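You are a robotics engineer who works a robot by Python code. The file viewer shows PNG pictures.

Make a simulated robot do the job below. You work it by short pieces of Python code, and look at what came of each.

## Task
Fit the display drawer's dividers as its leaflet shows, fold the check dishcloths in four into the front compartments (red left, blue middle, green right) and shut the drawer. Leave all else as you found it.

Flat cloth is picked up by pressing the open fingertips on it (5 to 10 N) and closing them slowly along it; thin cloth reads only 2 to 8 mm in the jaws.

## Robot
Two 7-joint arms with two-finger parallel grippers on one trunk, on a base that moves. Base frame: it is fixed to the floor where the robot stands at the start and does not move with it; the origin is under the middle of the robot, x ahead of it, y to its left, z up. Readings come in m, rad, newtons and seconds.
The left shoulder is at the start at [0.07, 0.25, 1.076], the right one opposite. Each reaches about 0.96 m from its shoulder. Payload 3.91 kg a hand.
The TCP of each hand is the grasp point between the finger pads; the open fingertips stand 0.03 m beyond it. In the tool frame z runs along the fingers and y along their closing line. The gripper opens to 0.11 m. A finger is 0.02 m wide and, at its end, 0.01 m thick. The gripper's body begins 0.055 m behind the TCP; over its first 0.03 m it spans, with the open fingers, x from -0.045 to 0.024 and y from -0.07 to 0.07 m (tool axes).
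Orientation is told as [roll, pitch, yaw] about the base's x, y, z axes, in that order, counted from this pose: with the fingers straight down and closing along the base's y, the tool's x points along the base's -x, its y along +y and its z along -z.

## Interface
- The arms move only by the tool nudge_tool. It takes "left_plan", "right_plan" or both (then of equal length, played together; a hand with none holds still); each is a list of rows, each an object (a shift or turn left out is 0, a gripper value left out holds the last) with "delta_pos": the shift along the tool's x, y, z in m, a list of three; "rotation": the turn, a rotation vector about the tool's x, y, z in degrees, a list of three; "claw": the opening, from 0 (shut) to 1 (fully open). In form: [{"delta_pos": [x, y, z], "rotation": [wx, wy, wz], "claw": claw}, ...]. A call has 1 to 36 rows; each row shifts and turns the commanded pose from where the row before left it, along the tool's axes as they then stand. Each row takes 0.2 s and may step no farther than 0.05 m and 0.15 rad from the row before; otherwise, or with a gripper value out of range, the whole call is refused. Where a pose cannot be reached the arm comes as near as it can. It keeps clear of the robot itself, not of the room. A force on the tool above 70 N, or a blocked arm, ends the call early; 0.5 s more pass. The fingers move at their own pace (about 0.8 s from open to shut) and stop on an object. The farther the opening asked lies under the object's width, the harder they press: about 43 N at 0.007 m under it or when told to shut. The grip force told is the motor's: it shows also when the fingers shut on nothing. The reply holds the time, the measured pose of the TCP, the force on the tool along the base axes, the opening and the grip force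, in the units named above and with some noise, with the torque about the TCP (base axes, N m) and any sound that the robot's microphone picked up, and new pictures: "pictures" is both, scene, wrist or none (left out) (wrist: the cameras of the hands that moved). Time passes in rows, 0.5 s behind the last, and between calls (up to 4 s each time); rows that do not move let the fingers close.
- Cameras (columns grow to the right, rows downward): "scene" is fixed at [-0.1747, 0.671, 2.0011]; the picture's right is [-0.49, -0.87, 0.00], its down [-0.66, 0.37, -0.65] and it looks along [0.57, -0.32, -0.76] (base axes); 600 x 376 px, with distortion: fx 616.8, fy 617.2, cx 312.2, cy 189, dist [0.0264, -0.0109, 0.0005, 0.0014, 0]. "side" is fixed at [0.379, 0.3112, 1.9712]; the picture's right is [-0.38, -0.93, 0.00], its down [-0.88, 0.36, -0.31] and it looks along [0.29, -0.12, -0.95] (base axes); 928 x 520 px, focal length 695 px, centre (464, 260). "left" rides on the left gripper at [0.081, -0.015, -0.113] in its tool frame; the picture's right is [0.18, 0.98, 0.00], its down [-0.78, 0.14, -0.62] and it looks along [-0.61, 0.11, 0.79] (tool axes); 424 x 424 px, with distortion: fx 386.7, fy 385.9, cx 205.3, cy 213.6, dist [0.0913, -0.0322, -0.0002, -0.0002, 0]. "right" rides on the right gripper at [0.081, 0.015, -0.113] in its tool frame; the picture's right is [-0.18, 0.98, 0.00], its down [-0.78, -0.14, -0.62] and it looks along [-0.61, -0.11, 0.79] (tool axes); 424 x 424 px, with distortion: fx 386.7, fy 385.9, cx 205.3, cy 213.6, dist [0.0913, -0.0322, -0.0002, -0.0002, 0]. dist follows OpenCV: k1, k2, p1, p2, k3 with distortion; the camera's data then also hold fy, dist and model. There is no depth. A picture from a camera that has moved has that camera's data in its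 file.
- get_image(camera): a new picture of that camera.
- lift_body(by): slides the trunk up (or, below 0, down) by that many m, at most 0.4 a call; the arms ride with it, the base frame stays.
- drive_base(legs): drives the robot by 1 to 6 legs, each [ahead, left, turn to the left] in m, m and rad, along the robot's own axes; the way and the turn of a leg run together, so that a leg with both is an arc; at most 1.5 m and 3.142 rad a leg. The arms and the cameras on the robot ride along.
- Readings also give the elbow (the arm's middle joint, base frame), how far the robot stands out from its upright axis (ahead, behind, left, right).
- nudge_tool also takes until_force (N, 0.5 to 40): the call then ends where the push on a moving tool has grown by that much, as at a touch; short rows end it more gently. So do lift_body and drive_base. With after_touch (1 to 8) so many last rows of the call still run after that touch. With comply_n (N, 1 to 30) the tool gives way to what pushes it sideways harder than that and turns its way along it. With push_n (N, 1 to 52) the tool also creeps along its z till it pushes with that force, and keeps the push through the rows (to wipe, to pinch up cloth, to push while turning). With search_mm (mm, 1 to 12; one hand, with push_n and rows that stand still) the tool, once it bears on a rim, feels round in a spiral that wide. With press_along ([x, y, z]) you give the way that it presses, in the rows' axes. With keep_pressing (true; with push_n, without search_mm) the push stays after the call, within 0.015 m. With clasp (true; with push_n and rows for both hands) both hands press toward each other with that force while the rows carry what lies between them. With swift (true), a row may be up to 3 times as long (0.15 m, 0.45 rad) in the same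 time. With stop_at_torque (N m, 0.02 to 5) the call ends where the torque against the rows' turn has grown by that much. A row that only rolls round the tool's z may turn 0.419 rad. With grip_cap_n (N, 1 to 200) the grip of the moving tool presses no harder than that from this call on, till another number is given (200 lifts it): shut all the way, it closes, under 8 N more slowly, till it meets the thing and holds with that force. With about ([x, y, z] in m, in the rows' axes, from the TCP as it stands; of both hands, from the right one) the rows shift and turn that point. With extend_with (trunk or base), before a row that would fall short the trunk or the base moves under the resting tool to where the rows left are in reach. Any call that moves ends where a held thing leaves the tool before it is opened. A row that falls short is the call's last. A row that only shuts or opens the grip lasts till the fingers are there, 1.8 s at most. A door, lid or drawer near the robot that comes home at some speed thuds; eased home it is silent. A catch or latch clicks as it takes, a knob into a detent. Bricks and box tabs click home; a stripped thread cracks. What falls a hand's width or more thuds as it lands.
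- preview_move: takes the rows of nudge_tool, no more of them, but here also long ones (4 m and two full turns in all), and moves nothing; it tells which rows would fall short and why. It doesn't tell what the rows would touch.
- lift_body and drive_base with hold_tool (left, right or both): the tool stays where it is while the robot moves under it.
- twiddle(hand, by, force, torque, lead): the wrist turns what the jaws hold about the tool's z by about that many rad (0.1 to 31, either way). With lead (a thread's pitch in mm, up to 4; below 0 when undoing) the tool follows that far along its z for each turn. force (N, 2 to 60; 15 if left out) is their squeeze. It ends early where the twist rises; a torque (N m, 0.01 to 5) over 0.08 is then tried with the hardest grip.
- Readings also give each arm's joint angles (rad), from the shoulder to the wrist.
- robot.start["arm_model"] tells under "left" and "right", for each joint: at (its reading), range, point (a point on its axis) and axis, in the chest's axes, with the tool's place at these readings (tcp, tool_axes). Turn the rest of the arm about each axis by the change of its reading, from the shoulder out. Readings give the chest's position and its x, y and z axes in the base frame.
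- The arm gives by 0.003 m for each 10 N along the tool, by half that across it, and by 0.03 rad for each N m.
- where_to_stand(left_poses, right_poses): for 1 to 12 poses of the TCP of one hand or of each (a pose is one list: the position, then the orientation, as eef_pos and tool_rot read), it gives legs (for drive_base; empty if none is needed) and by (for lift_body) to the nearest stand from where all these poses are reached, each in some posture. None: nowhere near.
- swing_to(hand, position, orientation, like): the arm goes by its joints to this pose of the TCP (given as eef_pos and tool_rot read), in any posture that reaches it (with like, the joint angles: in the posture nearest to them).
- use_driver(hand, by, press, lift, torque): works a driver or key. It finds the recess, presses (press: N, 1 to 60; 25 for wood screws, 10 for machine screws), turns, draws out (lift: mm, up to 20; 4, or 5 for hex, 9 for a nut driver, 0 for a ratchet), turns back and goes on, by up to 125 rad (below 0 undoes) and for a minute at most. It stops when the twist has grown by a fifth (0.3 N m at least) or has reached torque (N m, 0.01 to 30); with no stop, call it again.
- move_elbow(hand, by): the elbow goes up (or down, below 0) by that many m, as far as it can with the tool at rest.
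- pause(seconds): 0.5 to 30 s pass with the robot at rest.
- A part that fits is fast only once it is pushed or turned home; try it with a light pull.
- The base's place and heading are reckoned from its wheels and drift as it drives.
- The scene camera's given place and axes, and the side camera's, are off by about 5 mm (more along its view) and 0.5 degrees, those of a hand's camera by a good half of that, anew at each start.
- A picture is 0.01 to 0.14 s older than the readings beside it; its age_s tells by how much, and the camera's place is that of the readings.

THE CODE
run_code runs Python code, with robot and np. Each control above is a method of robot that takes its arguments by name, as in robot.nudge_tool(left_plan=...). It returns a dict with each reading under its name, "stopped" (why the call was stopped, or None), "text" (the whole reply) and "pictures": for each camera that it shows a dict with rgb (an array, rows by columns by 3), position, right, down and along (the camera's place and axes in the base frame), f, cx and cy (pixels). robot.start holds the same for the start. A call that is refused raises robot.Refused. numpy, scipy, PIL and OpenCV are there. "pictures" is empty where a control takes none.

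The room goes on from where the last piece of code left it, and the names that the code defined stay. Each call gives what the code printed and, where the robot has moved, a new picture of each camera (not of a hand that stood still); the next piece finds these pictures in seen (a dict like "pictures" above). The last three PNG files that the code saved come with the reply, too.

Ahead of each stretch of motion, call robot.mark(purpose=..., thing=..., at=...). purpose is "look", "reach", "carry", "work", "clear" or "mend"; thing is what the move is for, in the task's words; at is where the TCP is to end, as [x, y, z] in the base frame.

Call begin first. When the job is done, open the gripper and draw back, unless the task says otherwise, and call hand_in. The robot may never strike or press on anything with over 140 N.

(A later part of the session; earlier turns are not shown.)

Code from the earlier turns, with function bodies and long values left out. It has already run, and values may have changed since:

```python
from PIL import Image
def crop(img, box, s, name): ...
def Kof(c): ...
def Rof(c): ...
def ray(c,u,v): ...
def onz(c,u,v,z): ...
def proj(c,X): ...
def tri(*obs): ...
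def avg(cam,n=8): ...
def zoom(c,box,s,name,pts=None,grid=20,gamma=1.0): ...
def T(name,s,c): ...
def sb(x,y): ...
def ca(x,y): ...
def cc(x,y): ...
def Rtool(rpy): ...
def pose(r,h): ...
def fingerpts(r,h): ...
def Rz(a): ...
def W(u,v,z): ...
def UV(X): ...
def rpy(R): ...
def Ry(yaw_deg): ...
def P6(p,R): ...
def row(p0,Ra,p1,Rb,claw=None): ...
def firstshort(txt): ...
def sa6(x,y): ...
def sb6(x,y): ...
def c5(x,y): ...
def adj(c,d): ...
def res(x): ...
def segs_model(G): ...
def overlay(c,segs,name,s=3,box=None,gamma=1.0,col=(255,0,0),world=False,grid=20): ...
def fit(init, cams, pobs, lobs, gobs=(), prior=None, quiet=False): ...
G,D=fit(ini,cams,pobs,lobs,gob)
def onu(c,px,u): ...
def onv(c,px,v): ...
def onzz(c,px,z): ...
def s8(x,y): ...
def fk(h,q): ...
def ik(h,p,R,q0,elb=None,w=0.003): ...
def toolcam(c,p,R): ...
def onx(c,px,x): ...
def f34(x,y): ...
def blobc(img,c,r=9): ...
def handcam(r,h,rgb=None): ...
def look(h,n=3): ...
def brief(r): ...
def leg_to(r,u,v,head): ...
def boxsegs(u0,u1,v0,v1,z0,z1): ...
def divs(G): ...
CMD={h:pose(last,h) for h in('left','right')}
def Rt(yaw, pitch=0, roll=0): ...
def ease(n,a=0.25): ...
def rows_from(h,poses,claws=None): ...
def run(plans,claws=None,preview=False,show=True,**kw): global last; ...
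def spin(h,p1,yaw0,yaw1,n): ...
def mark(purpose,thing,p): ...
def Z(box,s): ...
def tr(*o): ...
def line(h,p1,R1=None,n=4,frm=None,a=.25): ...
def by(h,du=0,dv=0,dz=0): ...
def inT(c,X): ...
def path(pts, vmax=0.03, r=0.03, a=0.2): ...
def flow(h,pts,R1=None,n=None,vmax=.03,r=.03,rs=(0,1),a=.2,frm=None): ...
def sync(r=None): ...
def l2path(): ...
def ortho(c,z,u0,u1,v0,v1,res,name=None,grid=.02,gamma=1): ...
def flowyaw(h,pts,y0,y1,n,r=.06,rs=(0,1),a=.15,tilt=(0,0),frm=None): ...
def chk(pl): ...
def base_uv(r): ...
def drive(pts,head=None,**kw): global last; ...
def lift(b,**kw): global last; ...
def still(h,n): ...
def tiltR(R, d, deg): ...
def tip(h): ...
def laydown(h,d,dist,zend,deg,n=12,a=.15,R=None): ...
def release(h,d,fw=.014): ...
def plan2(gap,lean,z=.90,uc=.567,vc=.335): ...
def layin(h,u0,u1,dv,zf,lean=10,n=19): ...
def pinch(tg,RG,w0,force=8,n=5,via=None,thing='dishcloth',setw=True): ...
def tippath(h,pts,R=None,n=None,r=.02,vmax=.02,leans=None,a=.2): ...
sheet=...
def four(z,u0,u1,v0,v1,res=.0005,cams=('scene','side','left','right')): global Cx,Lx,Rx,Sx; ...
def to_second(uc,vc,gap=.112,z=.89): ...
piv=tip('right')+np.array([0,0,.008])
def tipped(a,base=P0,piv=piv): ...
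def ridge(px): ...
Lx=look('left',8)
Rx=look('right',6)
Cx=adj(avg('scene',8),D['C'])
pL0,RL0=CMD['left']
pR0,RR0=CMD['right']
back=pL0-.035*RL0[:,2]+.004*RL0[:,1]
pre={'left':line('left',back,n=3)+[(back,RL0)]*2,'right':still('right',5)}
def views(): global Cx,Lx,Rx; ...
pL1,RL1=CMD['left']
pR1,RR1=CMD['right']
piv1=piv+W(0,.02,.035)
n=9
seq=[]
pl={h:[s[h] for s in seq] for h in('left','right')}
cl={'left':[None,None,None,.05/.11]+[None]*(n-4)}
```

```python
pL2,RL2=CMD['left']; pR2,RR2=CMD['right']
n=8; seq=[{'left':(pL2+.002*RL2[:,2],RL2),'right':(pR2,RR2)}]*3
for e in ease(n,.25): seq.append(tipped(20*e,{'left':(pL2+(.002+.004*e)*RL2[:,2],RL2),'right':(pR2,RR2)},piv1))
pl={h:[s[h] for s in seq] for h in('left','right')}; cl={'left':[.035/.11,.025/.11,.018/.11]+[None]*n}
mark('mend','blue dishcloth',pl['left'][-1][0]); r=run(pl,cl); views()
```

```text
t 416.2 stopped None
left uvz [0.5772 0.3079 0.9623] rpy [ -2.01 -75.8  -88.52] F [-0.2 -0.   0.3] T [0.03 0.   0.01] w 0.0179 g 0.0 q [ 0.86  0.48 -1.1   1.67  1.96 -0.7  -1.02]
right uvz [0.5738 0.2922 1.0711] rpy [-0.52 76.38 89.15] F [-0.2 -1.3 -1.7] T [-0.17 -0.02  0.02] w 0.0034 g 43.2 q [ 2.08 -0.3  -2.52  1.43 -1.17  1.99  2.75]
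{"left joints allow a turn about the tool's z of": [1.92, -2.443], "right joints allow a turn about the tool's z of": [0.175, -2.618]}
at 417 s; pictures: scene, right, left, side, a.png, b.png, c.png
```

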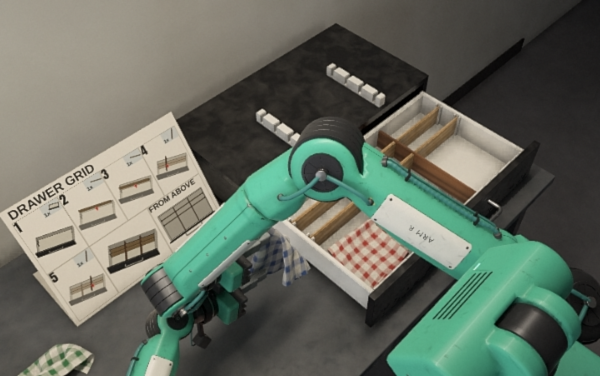

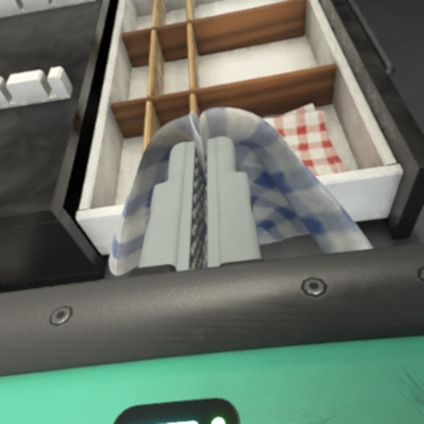

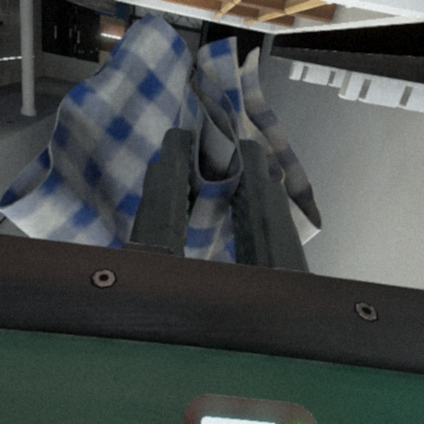

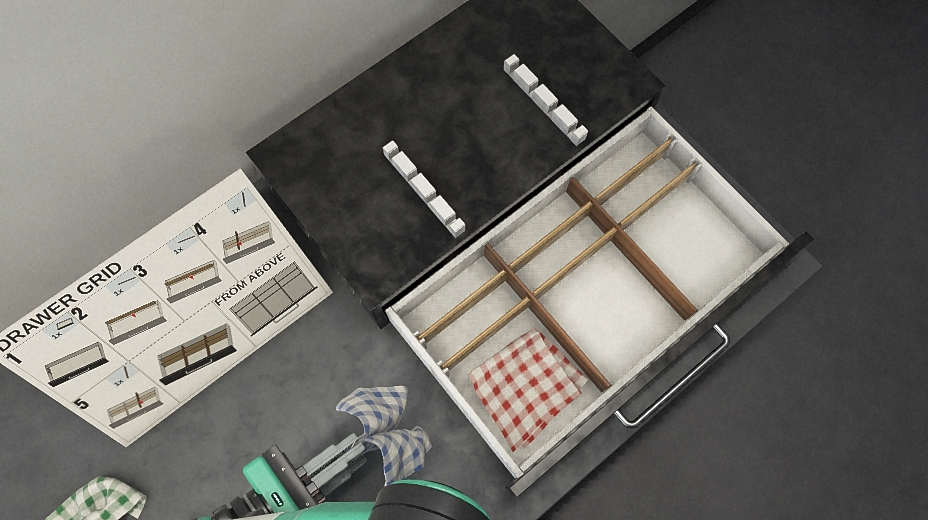

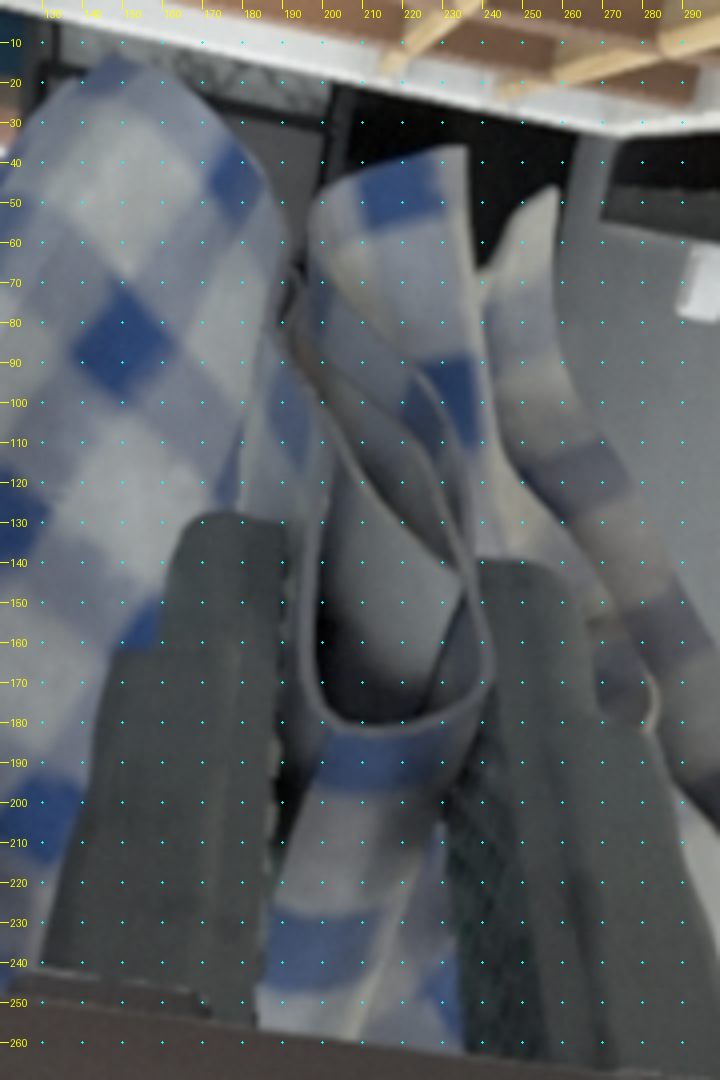

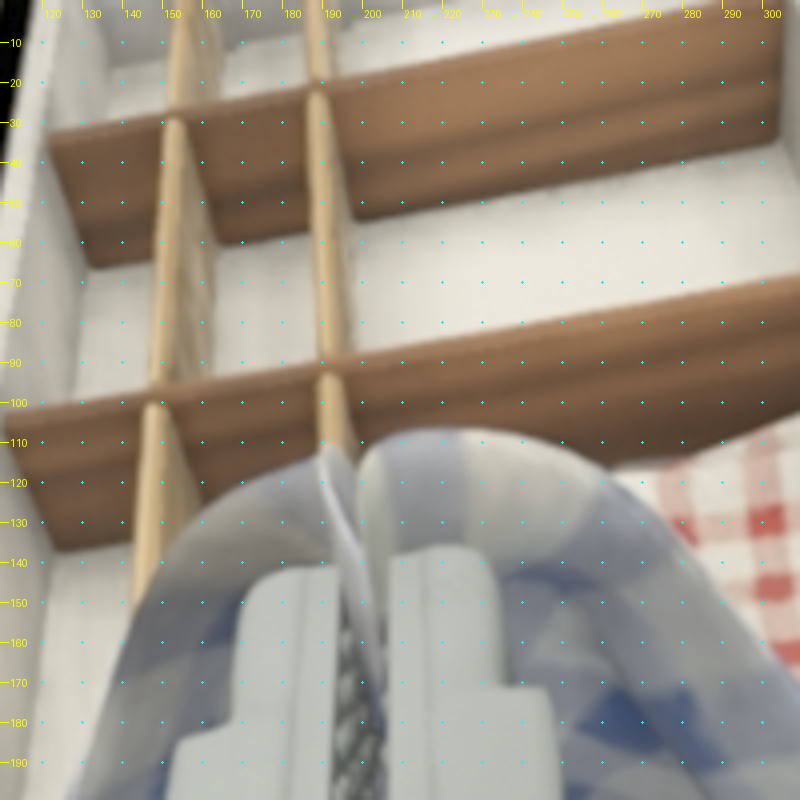

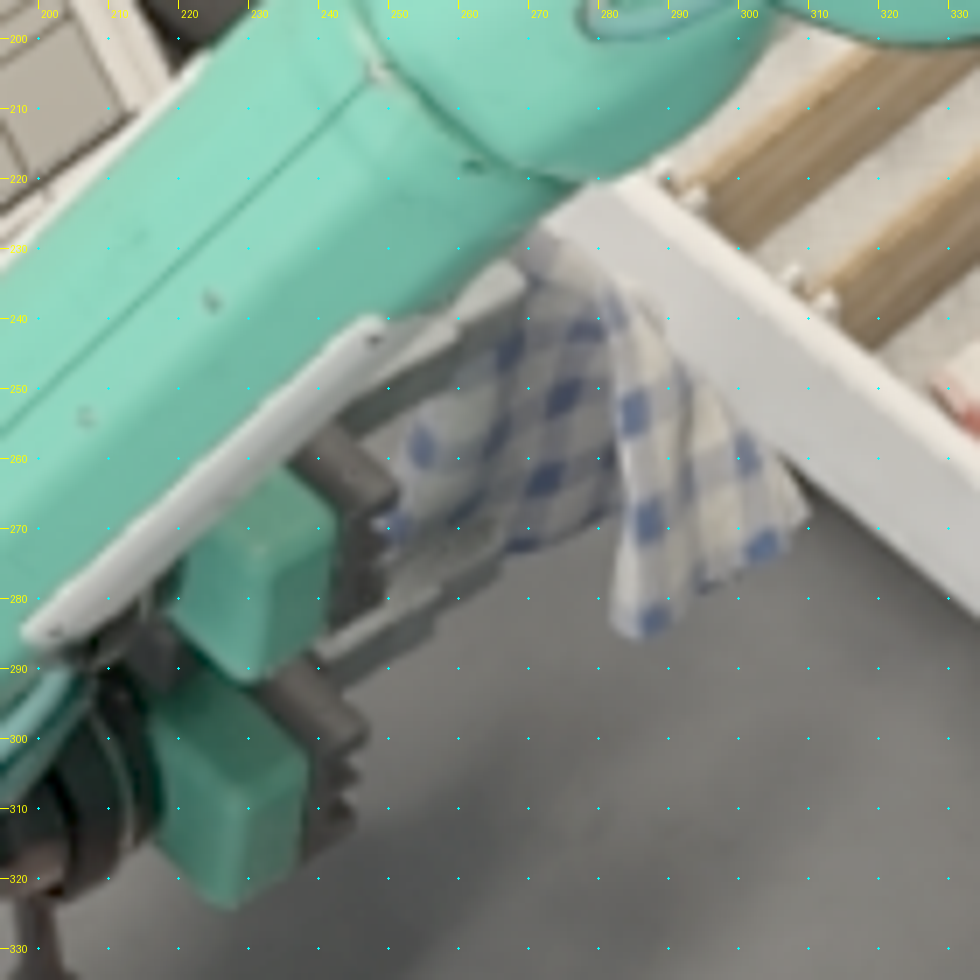

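```python
Sx=adj(avg('side',8),D['S'])
zoom(Sx,(325,375,445,495),8,'a.png',grid=10,gamma=.8)
zoom(Lx,(0,0,340,270),3.5,'b.png',grid=20,gamma=.7)
zoom(Rx,(100,90,400,290),3.6,'c.png',grid=20,gamma=.8)
for a in [(284,285),(309,268),(287,283)]:
    for b in [(0,212),(5,205),(50,150),(60,105)]:
        print(a,b,tr((Cx,a),(Lx,b)))
print('N',tr((Sx,(337,405)),(Lx,(320,232))),tr((Sx,(337,405)),(Rx,(112,272))))
```

```text
(284, 285) (0, 212) (array([0.4975, 0.285 , 0.9935]), [0.0015, 0.0015])
(284, 285) (5, 205) (array([0.4989, 0.2838, 0.9906]), [0.0014, 0.0014])
(284, 285) (50, 150) (array([0.5115, 0.2737, 0.967 ]), [0.0002, 0.0002])
(284, 285) (60, 105) (array([0.5161, 0.268 , 0.9504]), [0.0032, 0.0032])
(309, 268) (0, 212) (array([0.4776, 0.2368, 1.0191]), [0.0026, 0.0026])
(309, 268) (5, 205) (array([0.4794, 0.235 , 1.0153]), [0.0026, 0.0026])
(309, 268) (50, 150) (array([0.4956, 0.22  , 0.9846]), [0.001, 0.001])
(309, 268) (60, 105) (array([0.5014, 0.2113, 0.9629]), [0.005, 0.005])
(287, 283) (0, 212) (array([0.4951, 0.2792, 0.9965]), [0.0016, 0.0016])
(287, 283) (5, 205) (array([0.4965, 0.278 , 0.9935]), [0.0015, 0.0015])
(287, 283) (50, 150) (array([0.5096, 0.2673, 0.969 ]), [0.0002, 0.0002])
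(287, 283) (60, 105) (array([0.5143, 0.2613, 0.9519]), [0.0033, 0.0033])
N (array([0.6411, 0.2615, 0.9905]), [0.0007, 0.0007]) (array([0.6427, 0.2622, 0.985 ]), [0.0002, 0.0002])
at 417 s; pictures: a.png, b.png, c.png
```

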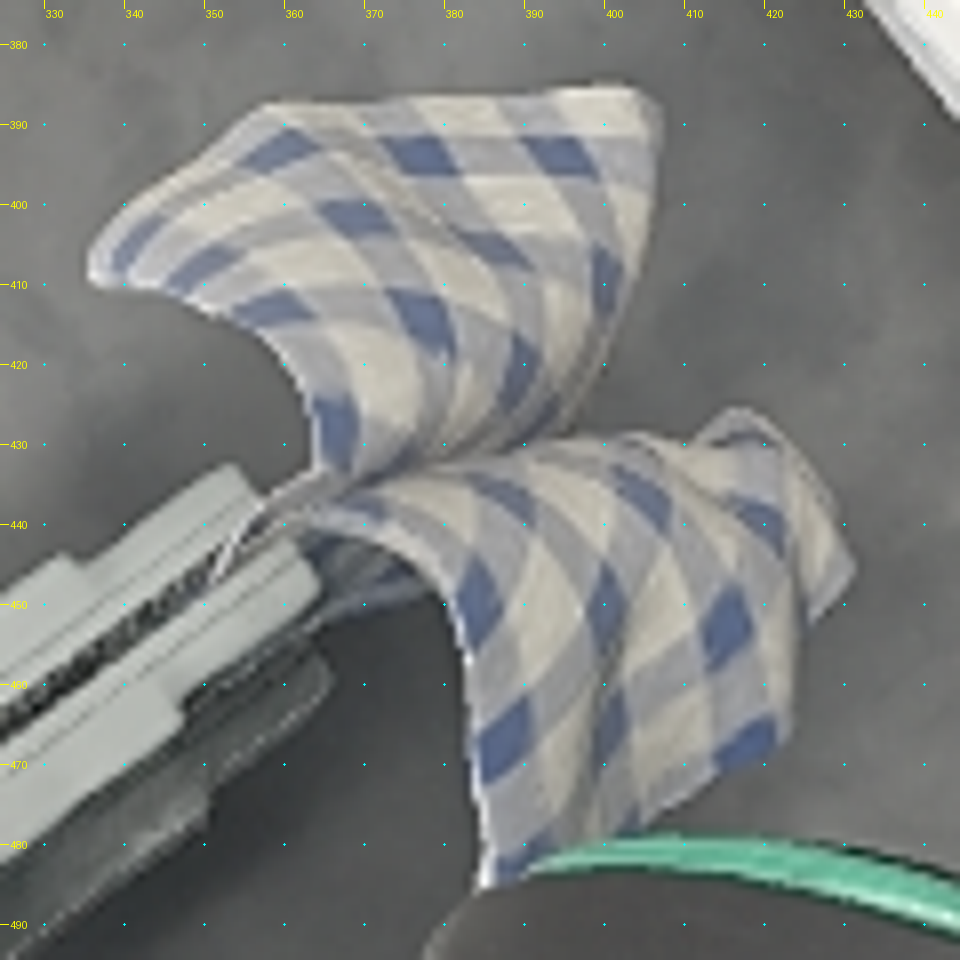

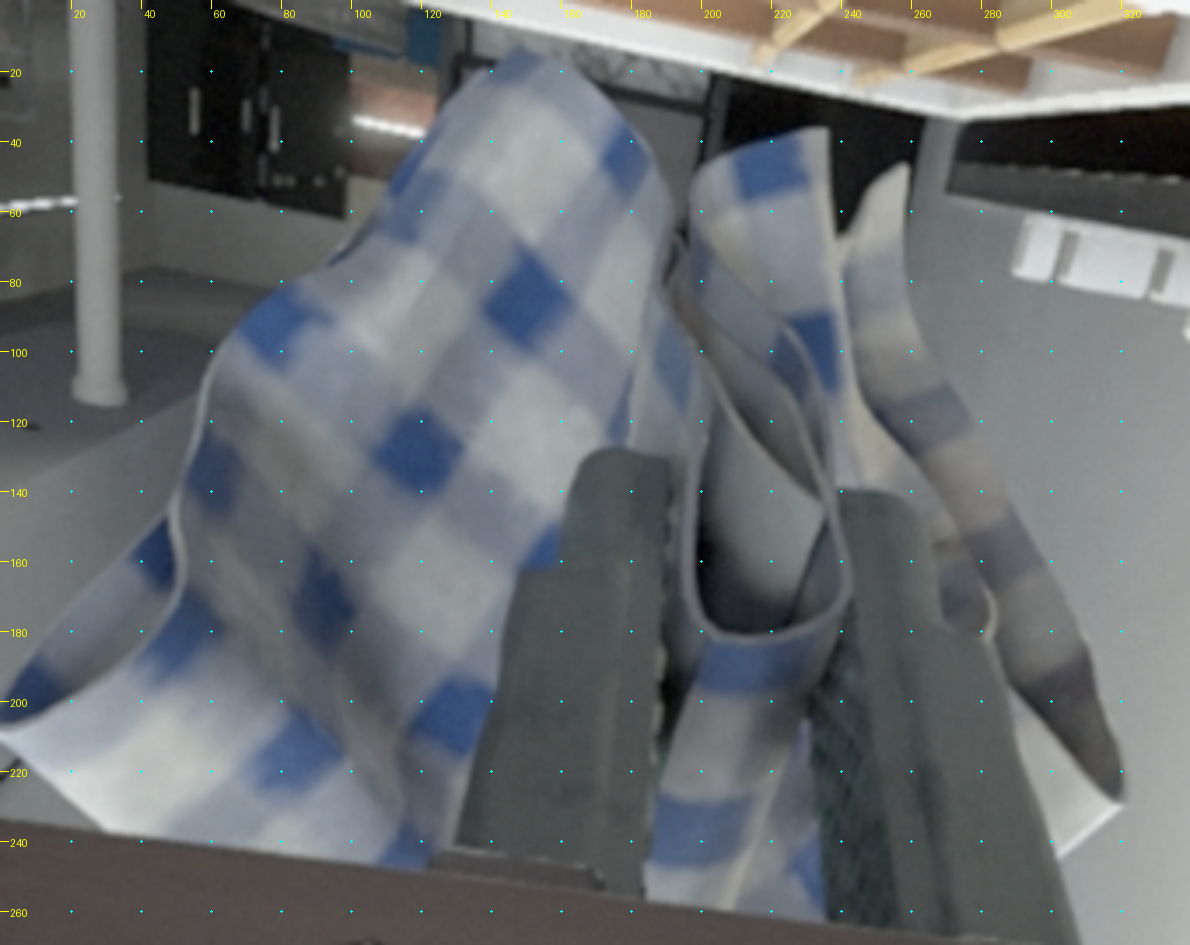

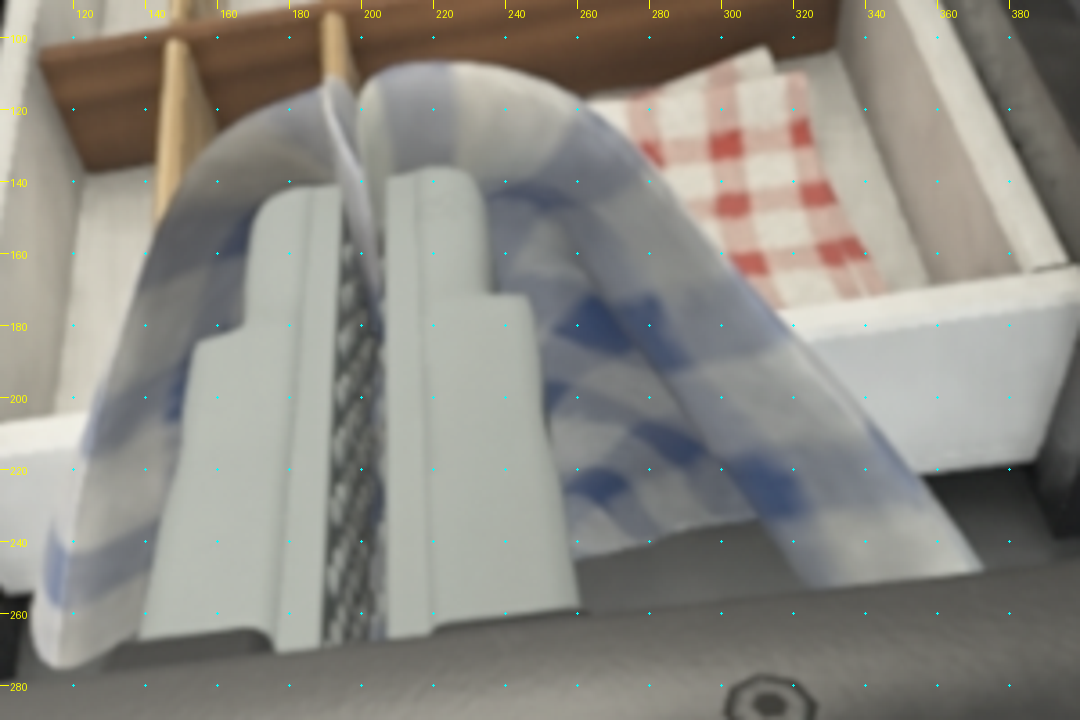

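```python
print(tr((Cx,(284,285)),(Sx,(385,485))),tr((Cx,(309,268)),(Sx,(431,446))),tr((Cx,(303,273)),(Sx,(418,467))))
sync(); p,R=CMD['left']
RM=tiltR(Rt(-90),(0,1),102); zz=RM[:,2]; g=W(.507,.281,.992)
pL=still('left',1)+flow('left',[p-.06*R[:,2],g-.05*zz+[0,0,-.005],g],RM,n=13,r=.035,rs=(.1,.75))
pl={'left':pL}; chk(pl); cl={'left':[.035/.11]+[None]*4+[.045/.11]+[None]*8}
r=run(pl,cl,preview=True)
```

```text
(array([0.5153, 0.2741, 0.964 ]), [0.0027, 0.0027]) (array([0.5209, 0.1949, 0.9323]), [0.0003, 0.0003]) (array([0.5076, 0.2259, 0.9618]), [0.0002, 0.0002])
left 14 max step 0.0154 3.81 (8.59)
every row is in reach
at 417 s; pictures: scene, side
```

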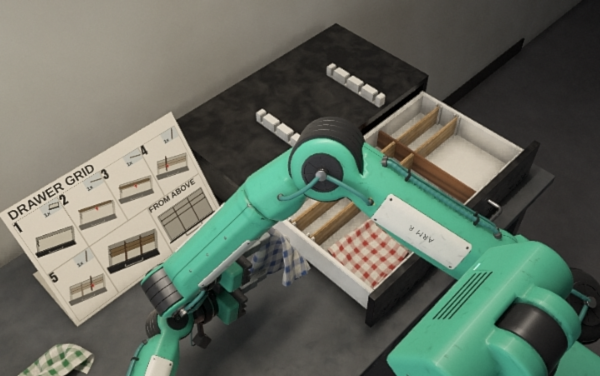

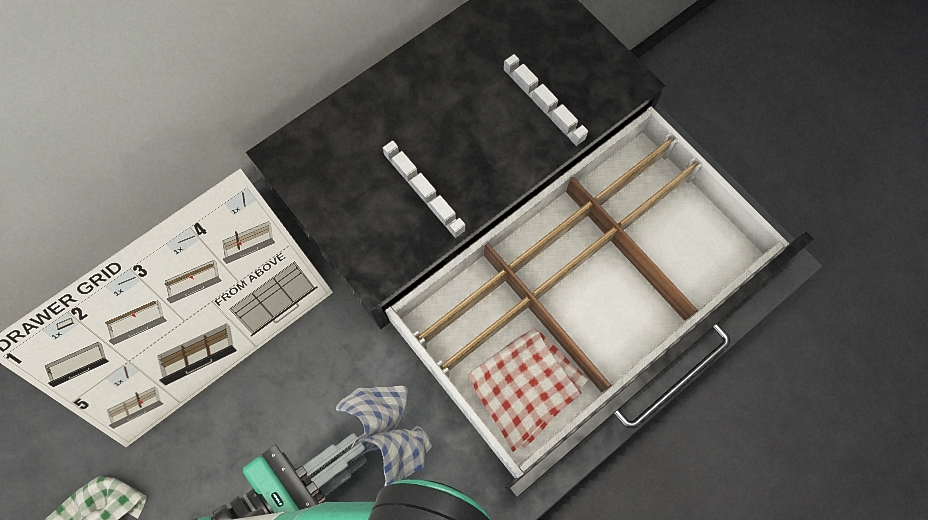

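```python
L1=Lx
pL=still('left',1)+flow('left',[p-.06*R[:,2],W(.507,.335,.972)],RM,n=9,r=.035,rs=(.1,1))
mark('mend','blue dishcloth',g); r=run({'left':pL},{'left':[.035/.11]+[None]*4+[.045/.11]+[None]*4})
Lx=look('left',2); Lx=look('left',8); Cx=adj(avg('scene',8),D['C']); Sx=adj(avg('side',8),D['S'])
zoom(Lx,(100,30,424,290),3.5,'b.png',grid=20,gamma=.7); zoom(Cx,(245,215,335,305),9,'c.png',grid=10,gamma=.6); zoom(Sx,(325,375,445,495),7,'a.png',grid=10,gamma=.8)
```

```text
t 419.6 stopped None
left uvz [0.5065 0.335  0.972 ] rpy [-179.68  -77.81   89.9 ] F [-0.2  0.2  0.4] T [0.04 0.01 0.01] w 0.045 g 0.2 q [ 0.44  0.45 -0.8   1.8   2.29 -0.73 -1.51]
right uvz [0.5739 0.2921 1.071 ] rpy [-0.52 76.32 89.15] F [-0.4 -1.4 -2.1] T [-0.21 -0.03  0.06] w 0.0034 g 42.4 q [ 2.08 -0.3  -2.52  1.43 -1.17  1.99  2.75]
{"left joints allow a turn about the tool's z of": [1.745, -4.887]}
at 420 s; pictures: scene, left, side, b.png, c.png, a.png
```

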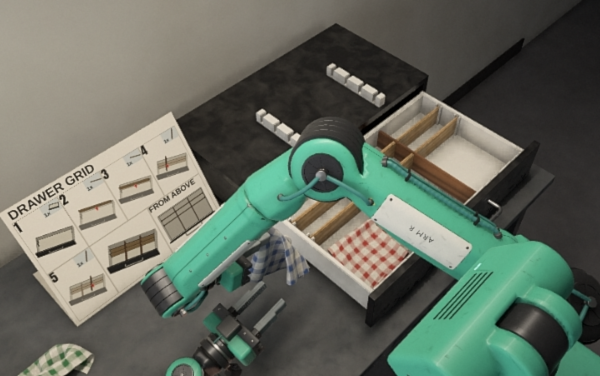

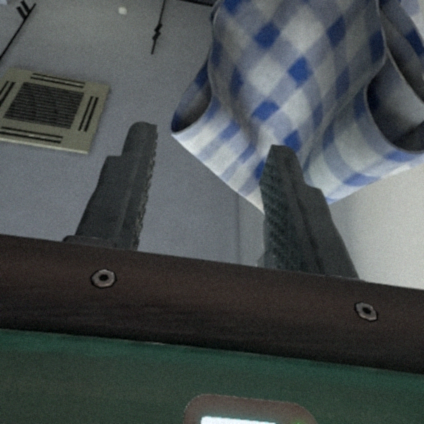

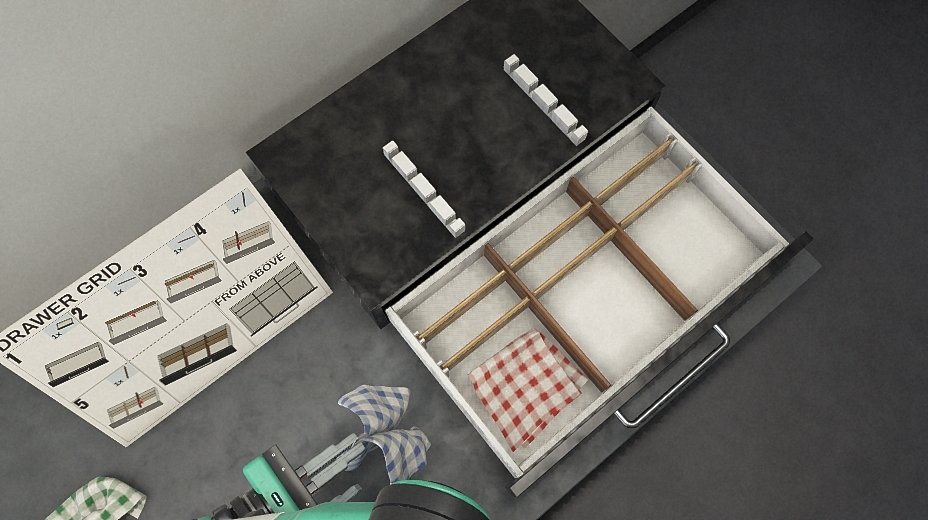

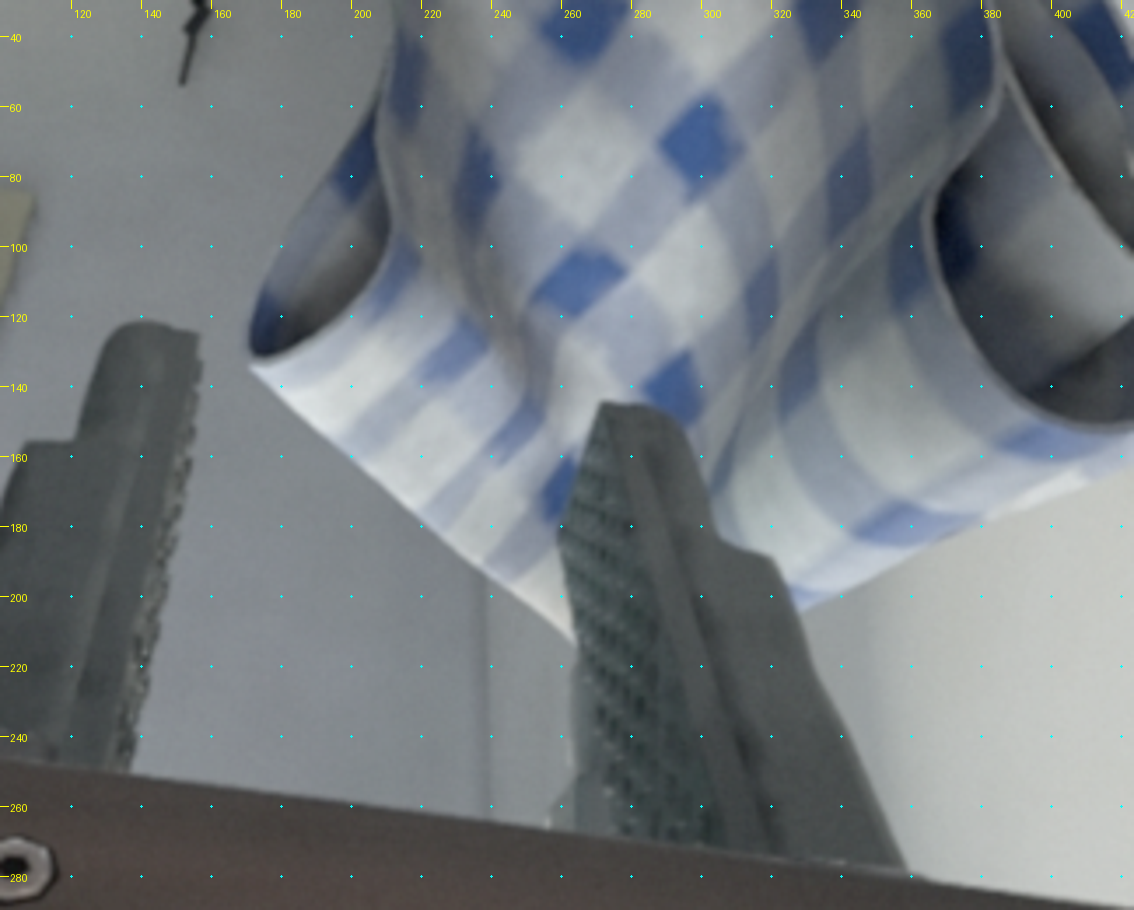

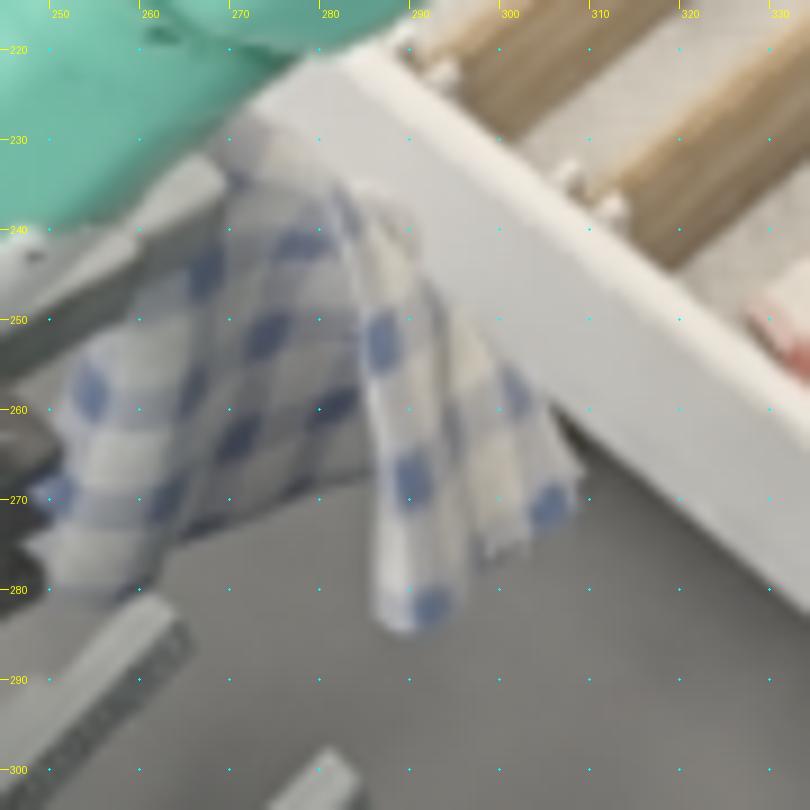

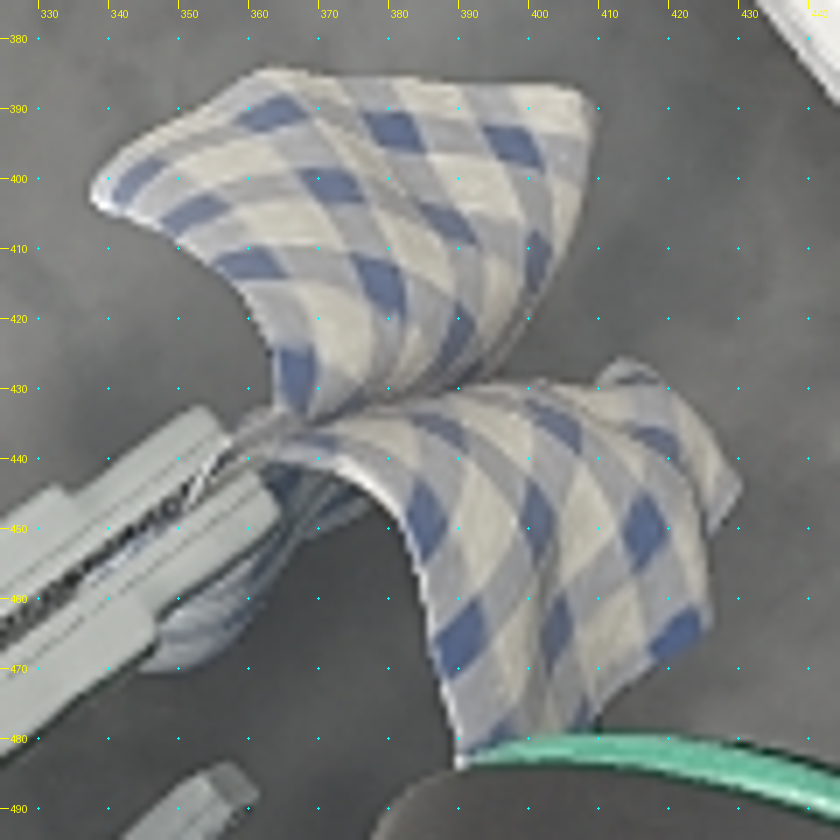

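```python
print('M',tr((Lx,(171,134)),(Cx,(287,283))))
print('sq',tr((Lx,(175,122)),(Cx,(292.5,282))))
print('fold',tr((Lx,(222,181)),(Cx,(286,266))),tr((Lx,(240,195)),(Cx,(285,252))))
print('inner sq',tr((Cx,(290,268)),(Sx,(390,466.5))),tr((Cx,(287,252.5)),(Sx,(385.5,449))))
```

```text
M (array([0.4928, 0.2781, 0.9963]), [0.0039, 0.0039])
sq (array([0.4912, 0.2688, 0.9944]), [0.0008, 0.0008])
fold (array([0.5166, 0.2684, 1.0263]), [0.0057, 0.0057]) (array([0.5316, 0.2575, 1.046 ]), [0.0068, 0.0068])
inner sq (array([0.5262, 0.2506, 0.9877]), [0.0057, 0.0057]) (array([0.5455, 0.24  , 1.0102]), [0.0062, 0.0062])
at 420 s; pictures: none, as the robot has not moved
```

```python
sync(); g=W(.501,.281,.998)
pL=flow('left',[g-.03*zz,g],RM,n=6,r=.02); pl={'left':pL+[pL[-1]]*5}; cl={'left':[.038/.11]*6+[.024/.11,.012/.11,0,0,0]}
r=run(pl,cl,preview=True)
if 'every row is in reach' in r['text']:
    mark('mend','blue dishcloth',g); r=run(pl,cl)
    Lx=look('left',4); zoom(Lx,(100,0,424,290),3,'b.png',grid=20,gamma=.7)
```

```text
every row is in reach
t 427.6 stopped None
left uvz [0.5009 0.2801 0.9977] rpy [179.74 -77.92  90.47] F [0.3 0.4 0.2] T [-0.01 -0.01 -0.01] w 0.003 g 5.2 q [ 0.52  0.37 -0.89  1.82  2.21 -0.61 -1.42]
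right uvz [0.5738 0.292  1.071 ] rpy [-0.52 76.32 89.15] F [-0.8 -1.6 -2. ] T [-0.17 -0.03  0.09] w 0.0034 g 42.7 q [ 2.08 -0.3  -2.52  1.43 -1.17  1.99  2.75]
{"left joints allow a turn about the tool's z of": [1.745, -4.887]}
at 428 s; pictures: scene, left, side, b.png
```

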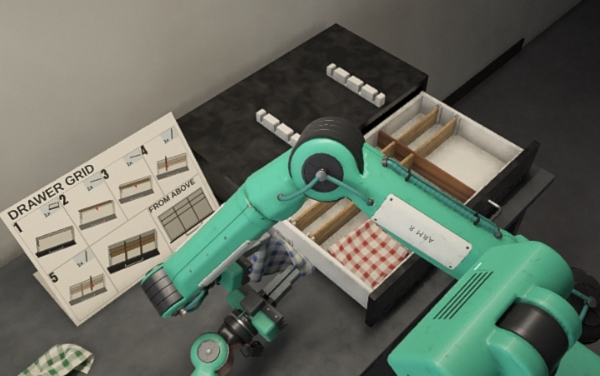

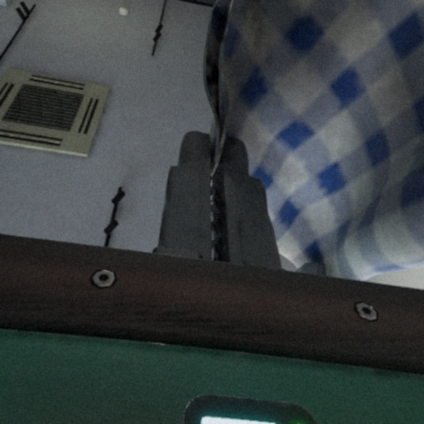

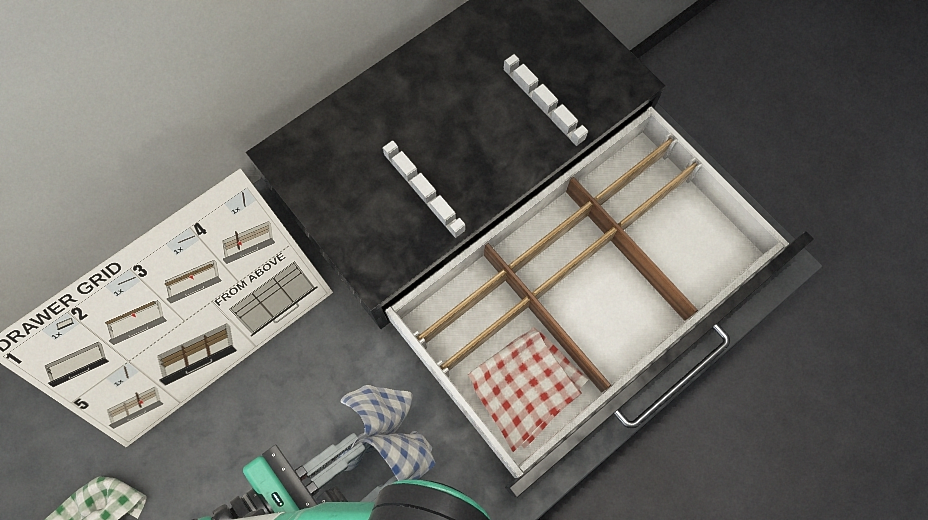

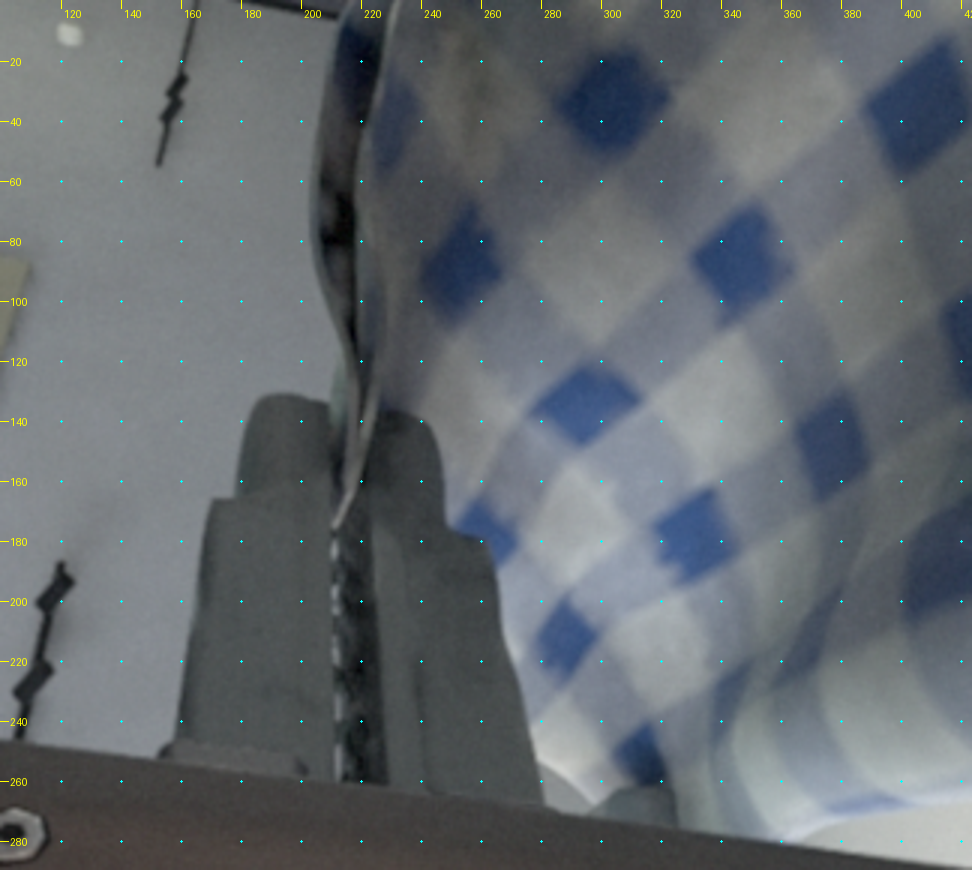

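```python
sync(); n=22
pR,RR0=CMD['right']
RL=tiltR(Rt(0),(-1,0),15); RN=tiltR(Rt(180),(1,0),50)
aR=[(pR,RR0),(pR-.015*RR0[:,2],RR0),(pR-.04*RR0[:,2],RR0)]
plR=aR+flow('right',[W(.68,.36,1.08),W(.70,.35,.98)],RN,n=n,r=.06,frm=aR[-1],a=.15)
plL=still('left',6)+flow('left',[W(.47,.30,1.04),W(.47,.35,1.17)],RL,n=n-3,r=.06,a=.15)
pl={'left':plL,'right':plR}; chk(pl); cl={'left':[0]*(n+3),'right':[.03/.11]+[None]*8+[.06/.11]+[None]*(n-7)}
r=run(pl,cl,preview=True)
```

```text
left 25 max step 0.0118 7.25 (8.59)
right 25 max step 0.025 7.55 (8.59)
right hand would fall short: row 3, 22, 23, 24 (row 3: the arm would meet the robot's body; short by 0.012 m and 0.0 rad; no clear posture reaches the last pose from here; it does with the base 0.1 m ahead and 0.0 to the left; with extend_with the robot looks for a place from which the rows are in reach)
at 428 s; pictures: scene, side
```

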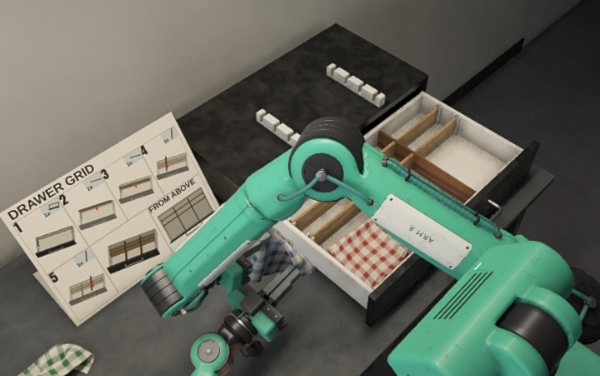

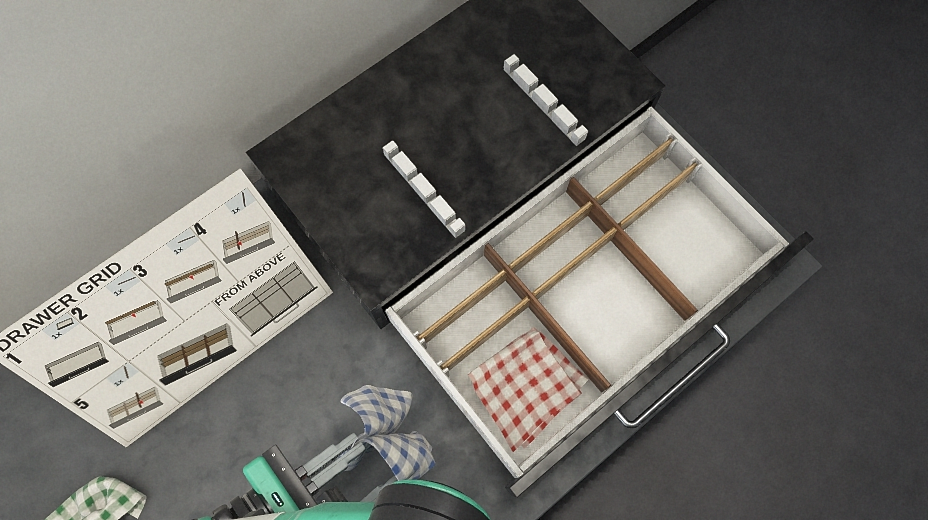

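```python
RN=tiltR(Rt(180),(1,0),42)
aR=[(pR,RR0),(pR,RR0),(pR+[0,0,.015],RR0)]
plR=aR+flow('right',[W(.60,.29,1.13),W(.66,.31,1.08),W(.655,.33,.98)],RN,n=n,r=.04,frm=aR[-1],a=.15)
plL=still('left',6)+flow('left',[W(.455,.29,1.03),W(.45,.33,1.17)],RL,n=n-3,r=.06,a=.15)
pl={'left':plL,'right':plR}; chk(pl)
r=run(pl,cl,preview=True)
```

```text
left 25 max step 0.012 7.25 (8.59)
right 25 max step 0.015 7.28 (8.59)
every row is in reach
at 428 s; pictures: scene, side
```

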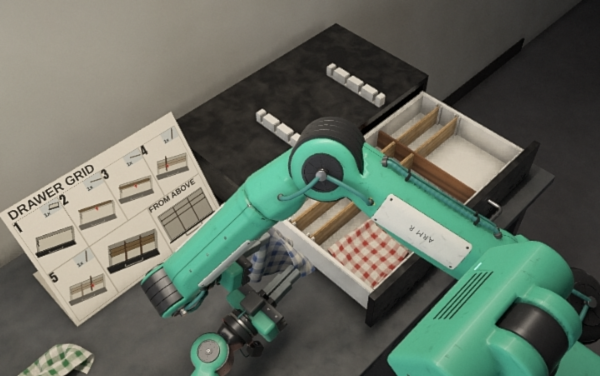

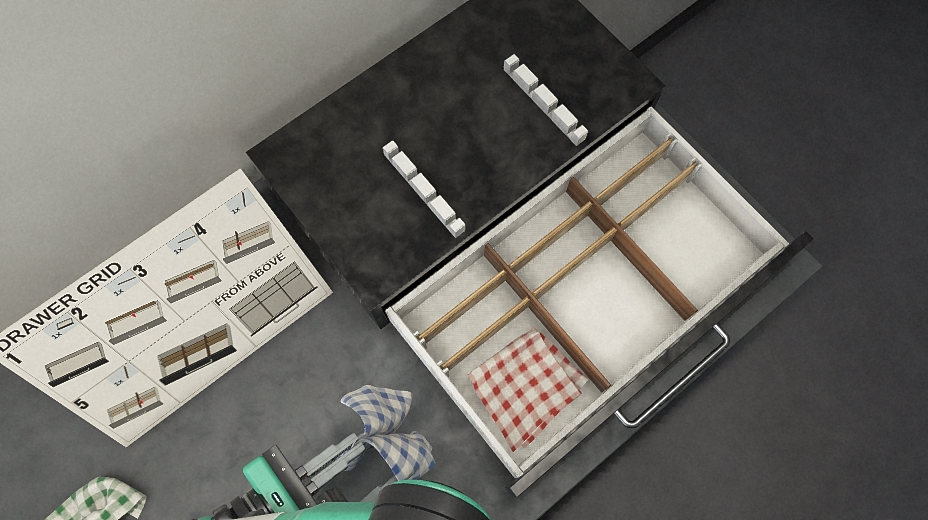

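```python
mark('mend','blue dishcloth',plR[-1][0]); r=run(pl,cl)
Lx=look('left',2); Lx=look('left',6); Rx=look('right',6); Cx=adj(avg('scene',8),D['C']); Sx=adj(avg('side',4),D['S'])
sheet([Image.fromarray(Lx['rgb']).resize((760,760),Image.BICUBIC),Image.fromarray(Rx['rgb']).resize((760,760),Image.BICUBIC)],'b.png')
zoom(Cx,(215,230,355,376),6,'c.png',grid=10,gamma=.6)
```

```text
t 434.3 stopped None
left uvz [0.4497 0.3292 1.17  ] rpy [  0.63 -15.07  -0.51] F [ 0.2 -0.2 -0.1] T [-0.01  0.02  0.01] w 0.003 g 5.5 q [ 2.87 -0.14 -2.36  1.98  2.7  -0.73  1.08]
right uvz [0.6552 0.3293 0.9799] rpy [  -0.11  -42.23 -179.74] F [-0.2  0.7  0.5] T [-0.09 -0.08  0.05] w 0.0605 g 0.0 q [ 1.58  0.07 -1.9   0.77 -0.86  1.92  0.72]
{"left joints allow a turn about the tool's z of": [4.712, -1.92], "right joints allow a turn about the tool's z of": [2.443, -3.665]}
at 437 s; pictures: scene, right, left, side, b.png, c.png
```

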